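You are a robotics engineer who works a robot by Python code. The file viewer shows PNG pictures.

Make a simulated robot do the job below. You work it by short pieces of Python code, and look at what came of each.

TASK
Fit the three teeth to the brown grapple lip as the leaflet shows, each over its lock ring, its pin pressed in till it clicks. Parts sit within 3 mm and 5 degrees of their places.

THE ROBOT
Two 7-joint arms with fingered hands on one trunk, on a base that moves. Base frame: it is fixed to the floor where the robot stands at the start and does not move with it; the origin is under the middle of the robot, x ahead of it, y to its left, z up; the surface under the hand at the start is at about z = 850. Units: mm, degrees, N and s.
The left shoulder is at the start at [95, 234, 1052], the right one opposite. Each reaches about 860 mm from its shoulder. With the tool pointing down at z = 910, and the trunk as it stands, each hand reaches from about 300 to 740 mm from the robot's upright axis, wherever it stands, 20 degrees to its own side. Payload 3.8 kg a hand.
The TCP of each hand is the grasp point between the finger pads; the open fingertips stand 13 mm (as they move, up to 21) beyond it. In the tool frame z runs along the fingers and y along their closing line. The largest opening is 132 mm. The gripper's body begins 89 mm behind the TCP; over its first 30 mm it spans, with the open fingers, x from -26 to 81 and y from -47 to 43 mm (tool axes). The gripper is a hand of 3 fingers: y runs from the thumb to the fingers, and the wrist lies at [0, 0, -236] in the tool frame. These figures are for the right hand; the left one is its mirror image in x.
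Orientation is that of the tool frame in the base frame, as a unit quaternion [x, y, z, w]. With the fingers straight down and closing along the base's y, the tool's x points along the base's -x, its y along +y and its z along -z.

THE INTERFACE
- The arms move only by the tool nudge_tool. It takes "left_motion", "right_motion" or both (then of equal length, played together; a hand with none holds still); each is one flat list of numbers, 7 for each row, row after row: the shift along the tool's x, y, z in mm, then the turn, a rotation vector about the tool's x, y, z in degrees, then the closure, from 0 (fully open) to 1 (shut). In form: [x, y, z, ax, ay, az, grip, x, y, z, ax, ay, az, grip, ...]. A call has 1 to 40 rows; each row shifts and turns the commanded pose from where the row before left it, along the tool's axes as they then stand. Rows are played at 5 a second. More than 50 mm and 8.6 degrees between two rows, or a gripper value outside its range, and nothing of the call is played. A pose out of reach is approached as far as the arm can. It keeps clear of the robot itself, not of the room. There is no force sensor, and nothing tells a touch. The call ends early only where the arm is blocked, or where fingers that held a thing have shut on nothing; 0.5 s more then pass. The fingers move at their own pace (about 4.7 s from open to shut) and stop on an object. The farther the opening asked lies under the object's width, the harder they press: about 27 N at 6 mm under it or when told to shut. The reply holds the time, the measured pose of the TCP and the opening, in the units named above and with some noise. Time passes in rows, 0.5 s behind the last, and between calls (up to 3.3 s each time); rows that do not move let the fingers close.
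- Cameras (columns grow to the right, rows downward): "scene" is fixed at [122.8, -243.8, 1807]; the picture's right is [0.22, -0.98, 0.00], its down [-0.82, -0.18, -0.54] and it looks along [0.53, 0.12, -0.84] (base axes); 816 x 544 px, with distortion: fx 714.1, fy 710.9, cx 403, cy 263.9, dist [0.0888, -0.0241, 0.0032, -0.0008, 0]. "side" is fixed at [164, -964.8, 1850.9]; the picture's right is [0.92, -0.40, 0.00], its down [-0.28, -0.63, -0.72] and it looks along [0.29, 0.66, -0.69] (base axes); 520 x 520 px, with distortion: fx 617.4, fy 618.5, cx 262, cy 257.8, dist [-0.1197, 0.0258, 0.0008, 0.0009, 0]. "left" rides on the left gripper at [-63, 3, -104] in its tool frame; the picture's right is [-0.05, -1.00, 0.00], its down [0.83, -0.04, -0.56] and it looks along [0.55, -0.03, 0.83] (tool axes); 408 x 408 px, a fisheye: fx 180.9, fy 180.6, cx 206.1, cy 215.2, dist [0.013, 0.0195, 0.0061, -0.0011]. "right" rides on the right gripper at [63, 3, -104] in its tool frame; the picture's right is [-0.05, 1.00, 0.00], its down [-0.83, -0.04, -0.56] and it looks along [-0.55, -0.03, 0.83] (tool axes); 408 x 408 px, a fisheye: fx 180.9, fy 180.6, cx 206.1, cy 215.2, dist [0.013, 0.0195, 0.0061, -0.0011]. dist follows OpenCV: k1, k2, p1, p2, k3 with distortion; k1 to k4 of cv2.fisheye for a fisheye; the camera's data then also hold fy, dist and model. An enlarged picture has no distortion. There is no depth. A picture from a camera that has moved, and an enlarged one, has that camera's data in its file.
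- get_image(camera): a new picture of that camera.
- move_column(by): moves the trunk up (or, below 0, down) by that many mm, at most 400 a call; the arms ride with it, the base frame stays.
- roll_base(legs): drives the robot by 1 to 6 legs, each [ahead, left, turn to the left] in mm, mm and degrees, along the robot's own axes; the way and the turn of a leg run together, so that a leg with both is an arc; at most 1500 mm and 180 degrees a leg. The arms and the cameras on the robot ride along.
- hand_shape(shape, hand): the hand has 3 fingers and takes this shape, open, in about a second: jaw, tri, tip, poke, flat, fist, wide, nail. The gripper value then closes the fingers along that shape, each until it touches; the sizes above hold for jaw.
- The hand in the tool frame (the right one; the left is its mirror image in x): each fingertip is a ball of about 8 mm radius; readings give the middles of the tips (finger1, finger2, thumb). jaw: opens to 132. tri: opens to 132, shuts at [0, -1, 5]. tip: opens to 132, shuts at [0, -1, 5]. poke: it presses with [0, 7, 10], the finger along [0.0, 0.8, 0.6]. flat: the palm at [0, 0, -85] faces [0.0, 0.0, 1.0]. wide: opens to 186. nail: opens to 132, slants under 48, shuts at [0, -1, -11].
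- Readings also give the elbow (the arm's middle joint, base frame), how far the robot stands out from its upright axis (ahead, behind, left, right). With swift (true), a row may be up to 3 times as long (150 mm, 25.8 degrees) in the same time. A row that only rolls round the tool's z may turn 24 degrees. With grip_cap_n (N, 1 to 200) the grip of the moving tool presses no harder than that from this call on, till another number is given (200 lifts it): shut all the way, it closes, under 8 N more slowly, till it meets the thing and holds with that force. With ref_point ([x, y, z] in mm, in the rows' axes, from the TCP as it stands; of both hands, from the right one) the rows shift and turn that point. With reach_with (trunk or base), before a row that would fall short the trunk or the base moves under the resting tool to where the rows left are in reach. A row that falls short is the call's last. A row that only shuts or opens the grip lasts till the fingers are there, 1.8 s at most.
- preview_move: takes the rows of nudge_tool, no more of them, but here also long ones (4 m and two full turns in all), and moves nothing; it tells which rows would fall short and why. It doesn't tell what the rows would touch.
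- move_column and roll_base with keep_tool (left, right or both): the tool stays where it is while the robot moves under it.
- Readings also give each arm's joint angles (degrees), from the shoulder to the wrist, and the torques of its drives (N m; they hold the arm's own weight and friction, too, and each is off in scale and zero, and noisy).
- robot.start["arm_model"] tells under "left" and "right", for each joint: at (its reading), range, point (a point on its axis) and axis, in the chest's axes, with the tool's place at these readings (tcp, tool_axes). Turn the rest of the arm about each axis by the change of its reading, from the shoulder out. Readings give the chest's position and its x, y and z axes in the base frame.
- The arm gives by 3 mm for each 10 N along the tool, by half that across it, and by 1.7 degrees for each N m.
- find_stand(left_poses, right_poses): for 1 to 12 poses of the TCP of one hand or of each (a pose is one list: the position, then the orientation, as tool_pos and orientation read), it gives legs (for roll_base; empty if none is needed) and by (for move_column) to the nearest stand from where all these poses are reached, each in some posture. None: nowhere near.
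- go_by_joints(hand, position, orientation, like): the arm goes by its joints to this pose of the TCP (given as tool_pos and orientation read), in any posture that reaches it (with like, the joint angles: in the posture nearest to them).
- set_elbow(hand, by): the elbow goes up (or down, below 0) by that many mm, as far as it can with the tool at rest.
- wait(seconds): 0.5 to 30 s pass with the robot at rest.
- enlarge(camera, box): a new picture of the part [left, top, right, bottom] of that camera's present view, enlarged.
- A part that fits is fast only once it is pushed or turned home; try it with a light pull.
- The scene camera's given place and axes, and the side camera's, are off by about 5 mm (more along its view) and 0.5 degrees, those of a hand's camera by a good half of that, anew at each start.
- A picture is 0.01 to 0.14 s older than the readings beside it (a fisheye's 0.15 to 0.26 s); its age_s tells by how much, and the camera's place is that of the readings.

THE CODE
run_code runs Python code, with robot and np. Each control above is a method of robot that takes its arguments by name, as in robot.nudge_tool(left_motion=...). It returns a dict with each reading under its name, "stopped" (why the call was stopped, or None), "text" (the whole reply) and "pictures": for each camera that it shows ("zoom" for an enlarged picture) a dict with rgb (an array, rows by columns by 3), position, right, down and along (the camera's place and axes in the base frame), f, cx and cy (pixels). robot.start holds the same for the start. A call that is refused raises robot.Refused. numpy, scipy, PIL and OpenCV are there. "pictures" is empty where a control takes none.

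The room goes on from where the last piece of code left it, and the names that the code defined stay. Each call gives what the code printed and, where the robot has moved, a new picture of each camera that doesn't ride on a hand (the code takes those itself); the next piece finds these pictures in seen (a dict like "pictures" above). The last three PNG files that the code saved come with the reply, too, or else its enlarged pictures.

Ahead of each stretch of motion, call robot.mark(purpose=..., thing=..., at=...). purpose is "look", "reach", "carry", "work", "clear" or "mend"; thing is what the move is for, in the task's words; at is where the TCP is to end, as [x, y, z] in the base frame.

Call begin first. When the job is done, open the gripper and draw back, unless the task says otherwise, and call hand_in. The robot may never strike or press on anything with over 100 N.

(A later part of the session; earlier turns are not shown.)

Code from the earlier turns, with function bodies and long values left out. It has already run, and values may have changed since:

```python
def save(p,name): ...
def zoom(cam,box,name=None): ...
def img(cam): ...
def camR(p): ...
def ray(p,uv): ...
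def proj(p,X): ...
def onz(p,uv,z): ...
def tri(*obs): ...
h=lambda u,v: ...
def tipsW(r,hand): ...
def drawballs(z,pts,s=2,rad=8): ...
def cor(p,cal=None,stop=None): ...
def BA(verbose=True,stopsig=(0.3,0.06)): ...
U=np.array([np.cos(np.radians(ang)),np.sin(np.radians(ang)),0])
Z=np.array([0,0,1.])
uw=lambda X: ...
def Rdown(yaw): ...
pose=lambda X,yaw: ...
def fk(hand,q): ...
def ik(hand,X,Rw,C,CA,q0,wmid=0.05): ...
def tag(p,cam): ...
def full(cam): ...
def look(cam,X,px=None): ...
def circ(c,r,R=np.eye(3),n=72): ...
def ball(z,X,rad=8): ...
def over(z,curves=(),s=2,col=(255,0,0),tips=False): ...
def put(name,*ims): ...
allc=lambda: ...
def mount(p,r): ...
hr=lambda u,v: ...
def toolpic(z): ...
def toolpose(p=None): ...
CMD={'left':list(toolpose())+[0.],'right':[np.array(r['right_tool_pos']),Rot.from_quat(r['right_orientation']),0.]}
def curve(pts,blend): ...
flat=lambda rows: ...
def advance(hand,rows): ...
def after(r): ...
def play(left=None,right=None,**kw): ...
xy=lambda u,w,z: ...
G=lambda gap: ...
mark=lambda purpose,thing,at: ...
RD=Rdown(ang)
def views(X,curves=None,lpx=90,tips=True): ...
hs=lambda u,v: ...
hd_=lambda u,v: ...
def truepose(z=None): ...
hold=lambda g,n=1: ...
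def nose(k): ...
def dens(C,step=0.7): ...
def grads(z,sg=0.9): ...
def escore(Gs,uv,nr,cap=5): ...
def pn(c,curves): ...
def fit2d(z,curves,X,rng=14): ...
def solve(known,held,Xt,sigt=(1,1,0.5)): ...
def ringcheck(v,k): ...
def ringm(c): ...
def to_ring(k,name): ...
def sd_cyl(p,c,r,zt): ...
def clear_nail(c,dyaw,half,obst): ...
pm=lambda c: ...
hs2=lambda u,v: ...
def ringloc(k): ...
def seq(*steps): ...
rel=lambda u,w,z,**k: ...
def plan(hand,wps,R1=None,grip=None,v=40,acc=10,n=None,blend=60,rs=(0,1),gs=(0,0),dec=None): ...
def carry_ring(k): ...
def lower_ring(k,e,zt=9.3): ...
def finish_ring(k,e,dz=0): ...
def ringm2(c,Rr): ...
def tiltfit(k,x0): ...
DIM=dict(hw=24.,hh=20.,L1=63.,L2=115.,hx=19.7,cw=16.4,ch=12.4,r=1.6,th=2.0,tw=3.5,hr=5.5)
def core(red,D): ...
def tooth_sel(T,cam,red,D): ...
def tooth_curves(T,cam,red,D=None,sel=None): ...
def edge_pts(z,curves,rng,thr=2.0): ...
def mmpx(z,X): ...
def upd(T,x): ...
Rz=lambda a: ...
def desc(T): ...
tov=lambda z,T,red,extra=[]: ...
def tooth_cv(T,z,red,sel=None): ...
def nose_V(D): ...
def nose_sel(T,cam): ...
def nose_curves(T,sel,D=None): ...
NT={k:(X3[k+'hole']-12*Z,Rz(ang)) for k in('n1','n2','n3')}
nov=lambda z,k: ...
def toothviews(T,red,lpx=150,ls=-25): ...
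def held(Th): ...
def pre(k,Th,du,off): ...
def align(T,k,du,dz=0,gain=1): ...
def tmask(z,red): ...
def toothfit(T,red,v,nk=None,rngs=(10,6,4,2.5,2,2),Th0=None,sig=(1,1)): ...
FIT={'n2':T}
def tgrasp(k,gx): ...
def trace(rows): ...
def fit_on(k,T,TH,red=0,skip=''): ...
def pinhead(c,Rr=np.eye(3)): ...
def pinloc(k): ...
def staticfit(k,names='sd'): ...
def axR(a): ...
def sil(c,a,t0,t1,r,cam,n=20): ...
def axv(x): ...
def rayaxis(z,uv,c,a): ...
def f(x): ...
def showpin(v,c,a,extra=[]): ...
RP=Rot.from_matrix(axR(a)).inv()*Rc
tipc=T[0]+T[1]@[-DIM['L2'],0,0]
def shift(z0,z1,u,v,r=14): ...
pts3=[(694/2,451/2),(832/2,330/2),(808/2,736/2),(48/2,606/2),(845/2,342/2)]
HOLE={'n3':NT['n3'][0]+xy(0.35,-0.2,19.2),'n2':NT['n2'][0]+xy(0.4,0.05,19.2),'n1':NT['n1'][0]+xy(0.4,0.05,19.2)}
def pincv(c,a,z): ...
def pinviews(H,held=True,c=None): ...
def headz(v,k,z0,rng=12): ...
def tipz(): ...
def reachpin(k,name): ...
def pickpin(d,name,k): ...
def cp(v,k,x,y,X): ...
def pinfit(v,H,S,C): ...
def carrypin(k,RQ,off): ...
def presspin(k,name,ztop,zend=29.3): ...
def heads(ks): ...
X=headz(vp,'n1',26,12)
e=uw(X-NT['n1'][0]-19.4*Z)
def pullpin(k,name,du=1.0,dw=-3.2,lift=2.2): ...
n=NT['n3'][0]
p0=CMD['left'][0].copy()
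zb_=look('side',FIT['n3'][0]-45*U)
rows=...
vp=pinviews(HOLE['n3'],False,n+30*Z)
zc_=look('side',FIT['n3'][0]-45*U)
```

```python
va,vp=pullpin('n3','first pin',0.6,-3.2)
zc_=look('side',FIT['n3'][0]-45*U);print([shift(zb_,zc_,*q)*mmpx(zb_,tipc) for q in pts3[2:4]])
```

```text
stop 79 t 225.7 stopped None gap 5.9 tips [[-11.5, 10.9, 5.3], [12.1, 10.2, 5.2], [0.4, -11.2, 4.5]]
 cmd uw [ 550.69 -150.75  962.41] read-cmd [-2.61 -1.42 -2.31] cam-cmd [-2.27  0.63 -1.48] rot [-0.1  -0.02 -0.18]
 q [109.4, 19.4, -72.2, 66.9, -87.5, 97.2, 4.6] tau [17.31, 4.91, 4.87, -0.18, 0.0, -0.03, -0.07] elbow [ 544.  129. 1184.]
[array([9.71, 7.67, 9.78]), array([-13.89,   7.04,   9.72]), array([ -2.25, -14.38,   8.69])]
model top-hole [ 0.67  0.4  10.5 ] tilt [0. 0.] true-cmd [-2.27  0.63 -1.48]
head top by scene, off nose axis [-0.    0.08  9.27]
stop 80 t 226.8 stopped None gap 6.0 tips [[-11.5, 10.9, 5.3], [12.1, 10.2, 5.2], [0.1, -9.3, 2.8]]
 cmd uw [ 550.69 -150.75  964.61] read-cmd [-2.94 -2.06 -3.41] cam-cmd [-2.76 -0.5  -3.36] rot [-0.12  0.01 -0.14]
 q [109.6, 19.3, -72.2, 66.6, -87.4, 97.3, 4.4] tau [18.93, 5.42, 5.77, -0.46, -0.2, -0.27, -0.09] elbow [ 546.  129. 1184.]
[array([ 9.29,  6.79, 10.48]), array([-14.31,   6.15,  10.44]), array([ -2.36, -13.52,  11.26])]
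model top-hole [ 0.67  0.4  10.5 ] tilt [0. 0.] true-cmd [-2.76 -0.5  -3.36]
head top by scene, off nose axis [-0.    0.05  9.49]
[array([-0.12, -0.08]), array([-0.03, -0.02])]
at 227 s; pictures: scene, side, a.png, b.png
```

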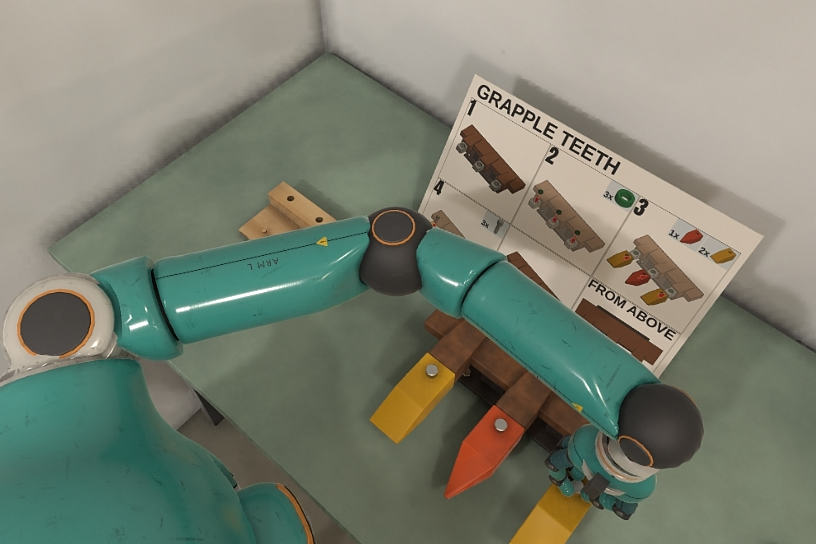

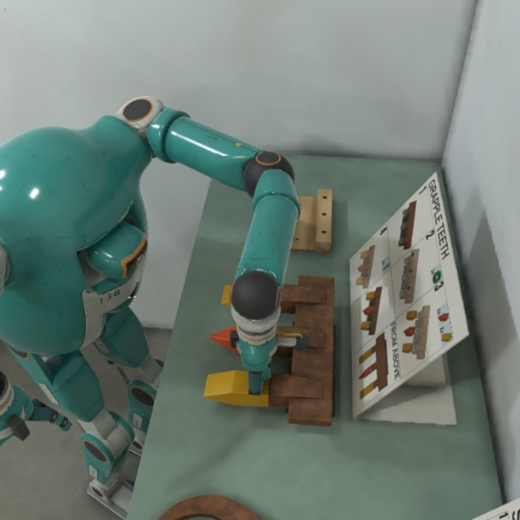

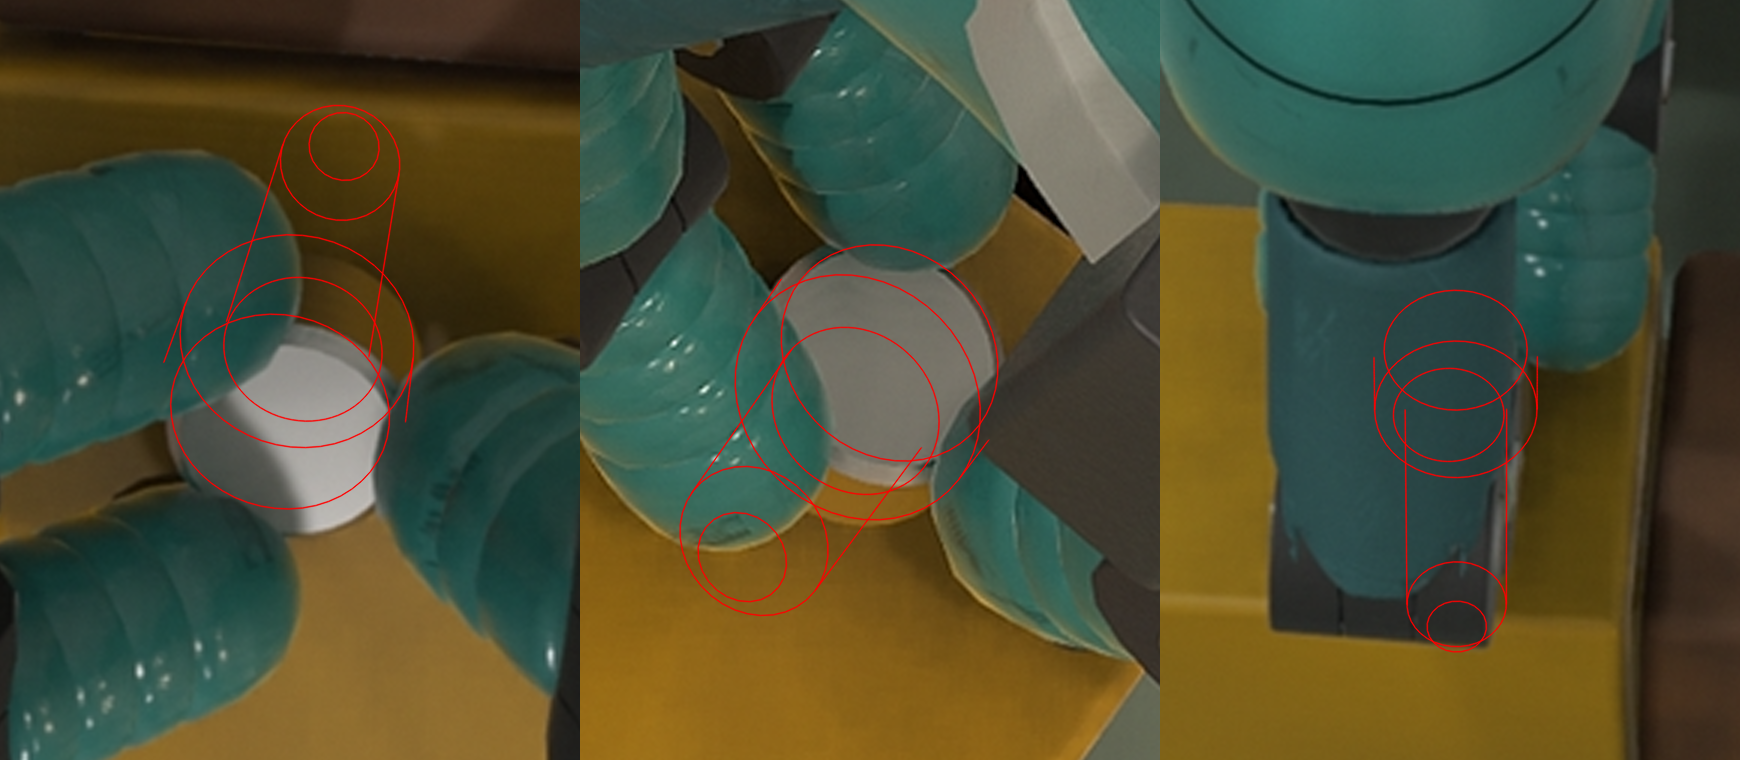

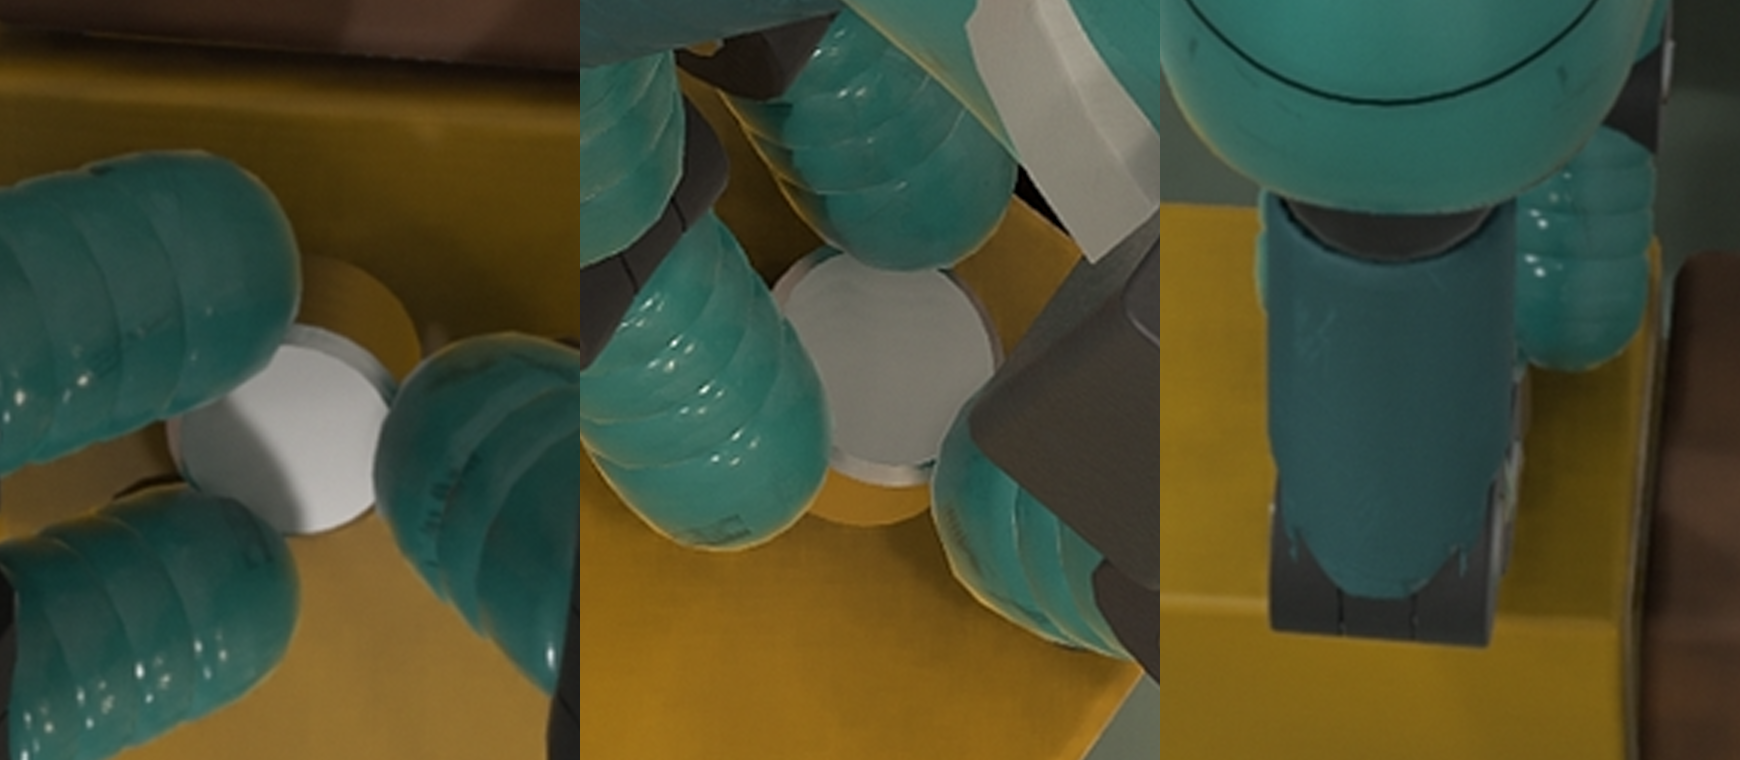

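```python
p0=CMD['left'][0].copy();end=xy(470,220,1070)
mark('clear','grapple lip',end)
rows=seq(lambda:hold(G(15)),lambda:plan('left',[p0+70*Z,end],RD,0.0,v=32,acc=7,dec=4,blend=60,gs=(0.1,0.6)))
trace(rows);t_=robot.preview_move(left_motion=flat(rows))['text'];print(t_[:40])
if t_.startswith('every'):
    r=play(rows)
    heads(['n1','n2','n3'])
    for k in('n1','n2','n3'):
        T_=FIT[k];print(k,'tip-nose',uw(T_[0]+T_[1]@[-DIM['L2'],0,0]-NT[k][0]))
    put('a.png',over(look('scene',NT['n2'][0]+xy(45,0,30),330),s=2))
```

```text
[ 551. -151.  965.] [ 551. -151.  969.] [ 551. -151.  981.] [ 551. -150.  999.] [ 548. -141. 1021.] [ 543. -115. 1036.] [ 536.  -85. 1041.] [ 530.  -55. 1044.] [ 523.  -25. 1047.] [ 517.    5. 1049.] [ 510.   35. 1052.] [ 504.   64. 1055.] [ 497.   94. 1058.] [ 491.  123. 1061.] [ 486.  148. 1063.] [ 481.  170. 1065.] [ 477.  187. 1067.] [ 474.  201. 1068.] [ 472.  211. 1069.] [ 471.  217. 1070.] [ 470.  220. 1070.] every row is in reach
left fingertips at
stop 81 t 231.9 stopped None gap 131.6 tips [[-12.0, 74.7, 4.9], [11.9, 74.1, 6.0], [0.0, -75.7, 5.4]]
 cmd uw [ 470.  220. 1070.] read-cmd [-1.29 -1.1  -1.3 ] cam-cmd [-0.58 -0.65 -1.23] rot [-0.21  0.05 -0.27]
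 q [100.7, 94.1, -48.9, 142.1, -56.4, 96.0, 10.5] tau [7.0, 2.72, 3.23, -2.63, -0.04, -0.02, -0.01] elbow [ 502.  513. 1257.]
n1 pin top [-0.12  0.05 30.55] [0.03, 0.03]
n1 mouth-nose [19.99  0.12 -0.61] angles [-0.23 -0.15  0.17] hole-nose [ 0.52  0.14 19.15]
n2 pin top [ 0.12 -0.05 30.34] [0.07, 0.07]
n2 mouth-nose [19.96  0.12 -0.64] angles [-0.04 -0.16  0.12] hole-nose [ 0.48  0.09 19.12]
n3 pin top [-0.77 -0.02 30.65] [0.13, 0.13]
n3 mouth-nose [19.02 -0.19  0.43] angles [-0.74 -1.59  0.31] hole-nose [-0.95 -0.05 19.69]
n1 tip-nose [-94.48  -0.22  -0.9 ]
n2 tip-nose [-94.51  -0.13  -0.97]
n3 tip-nose [-95.41  -0.82  -2.75]
at 232 s; pictures: scene, side, b.png, a.png
```

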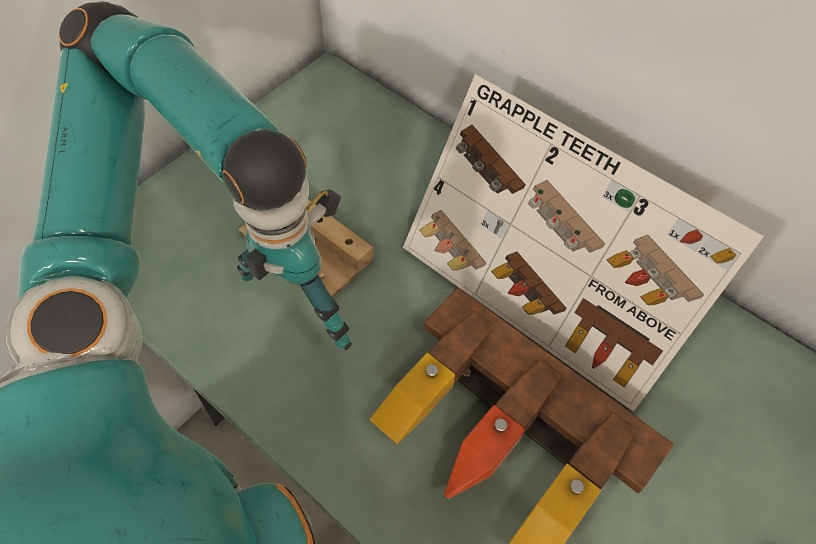

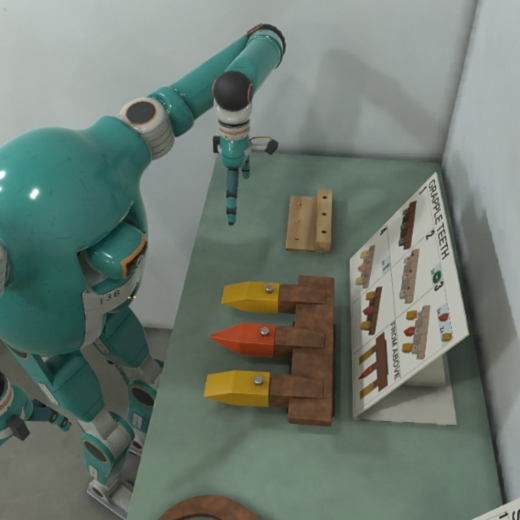

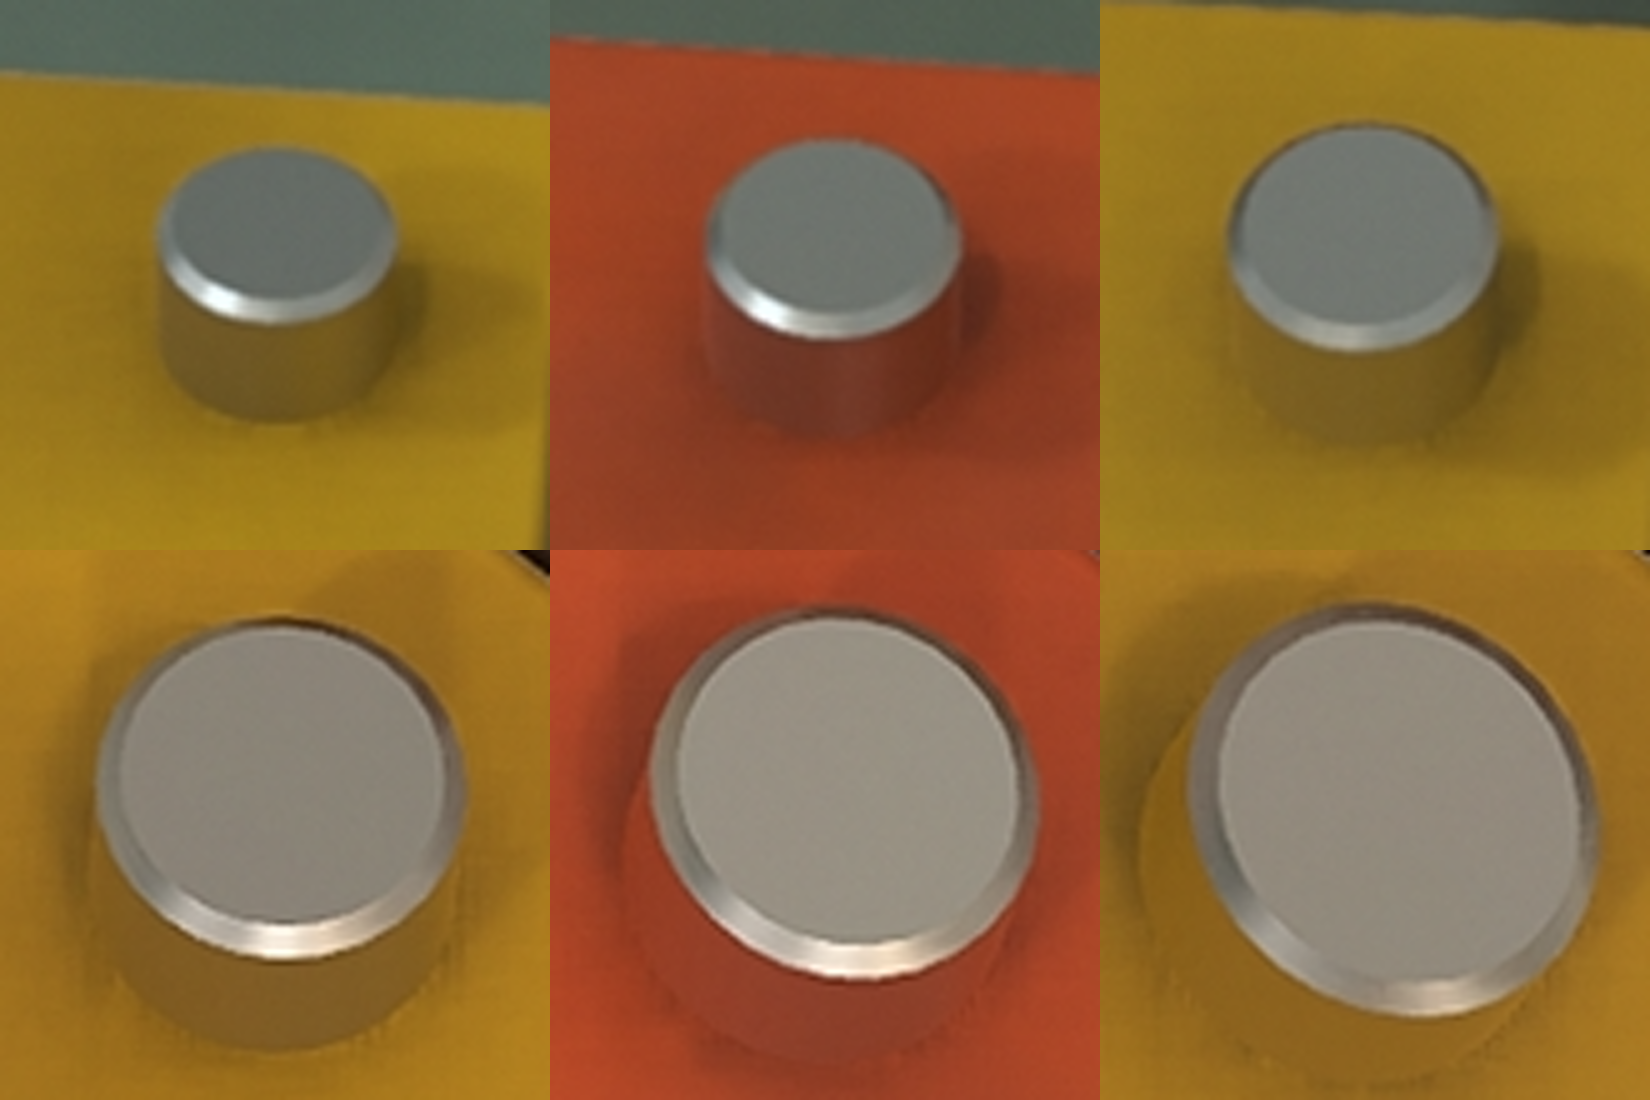

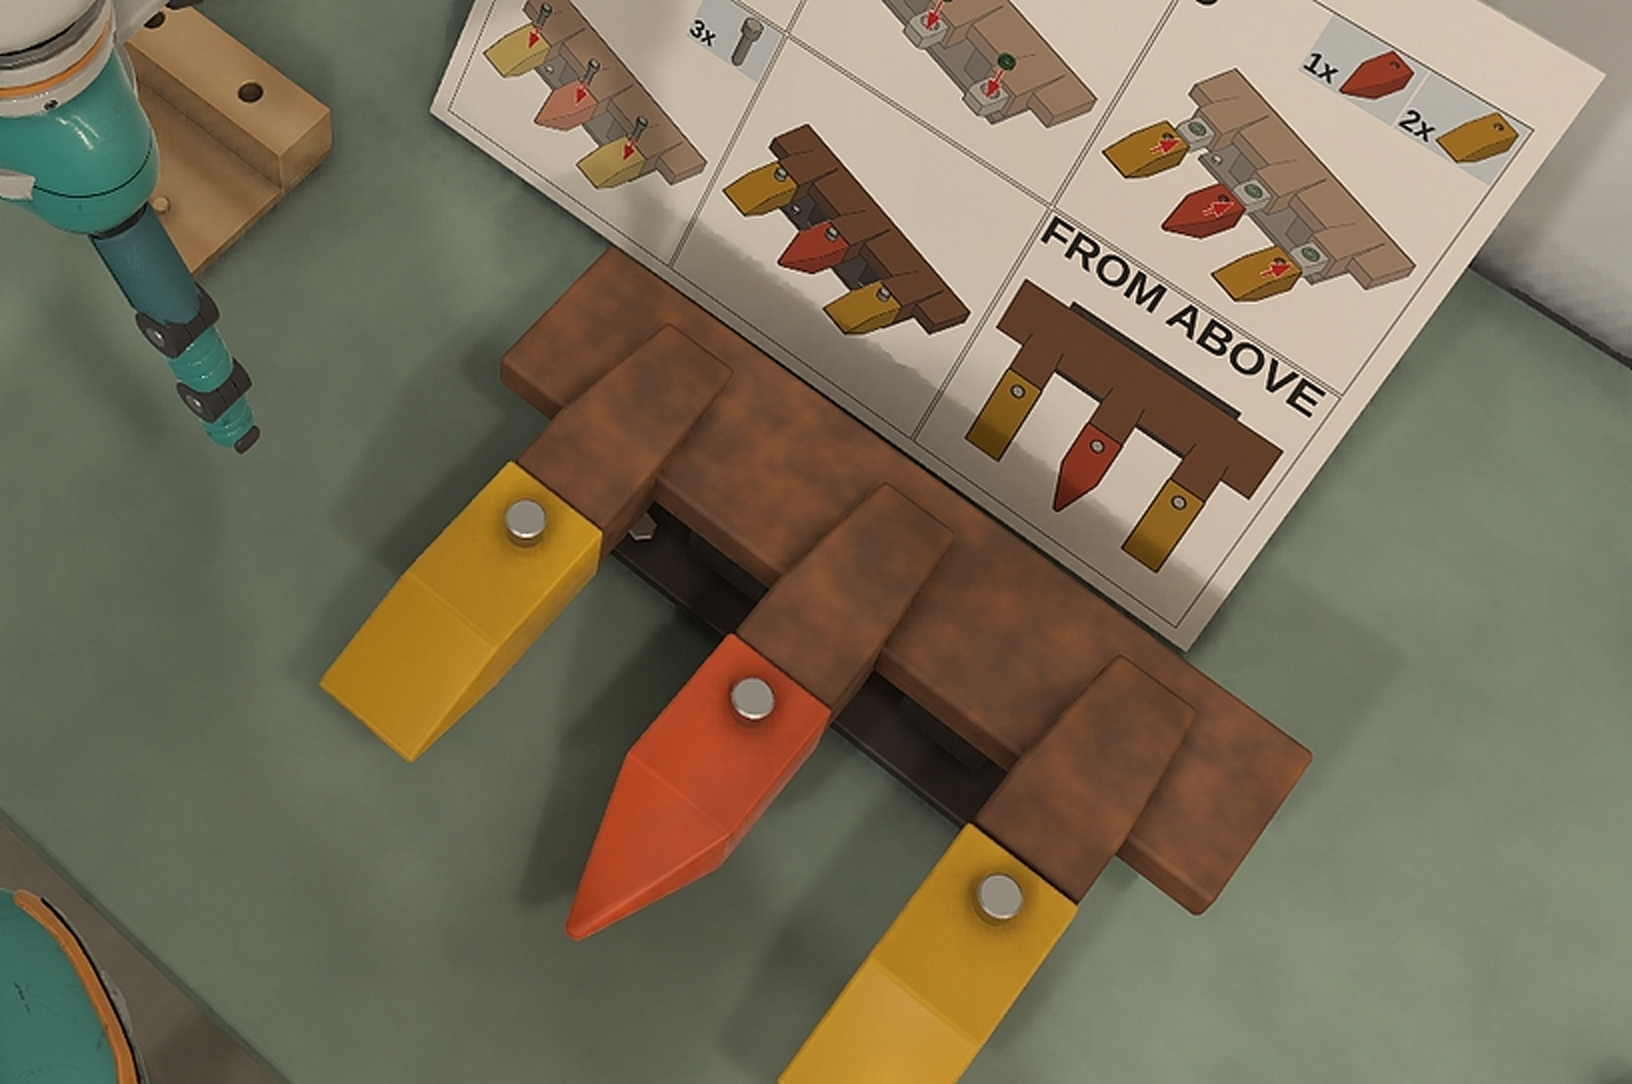

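Request:
hand_in()

```text
Handed in.
```

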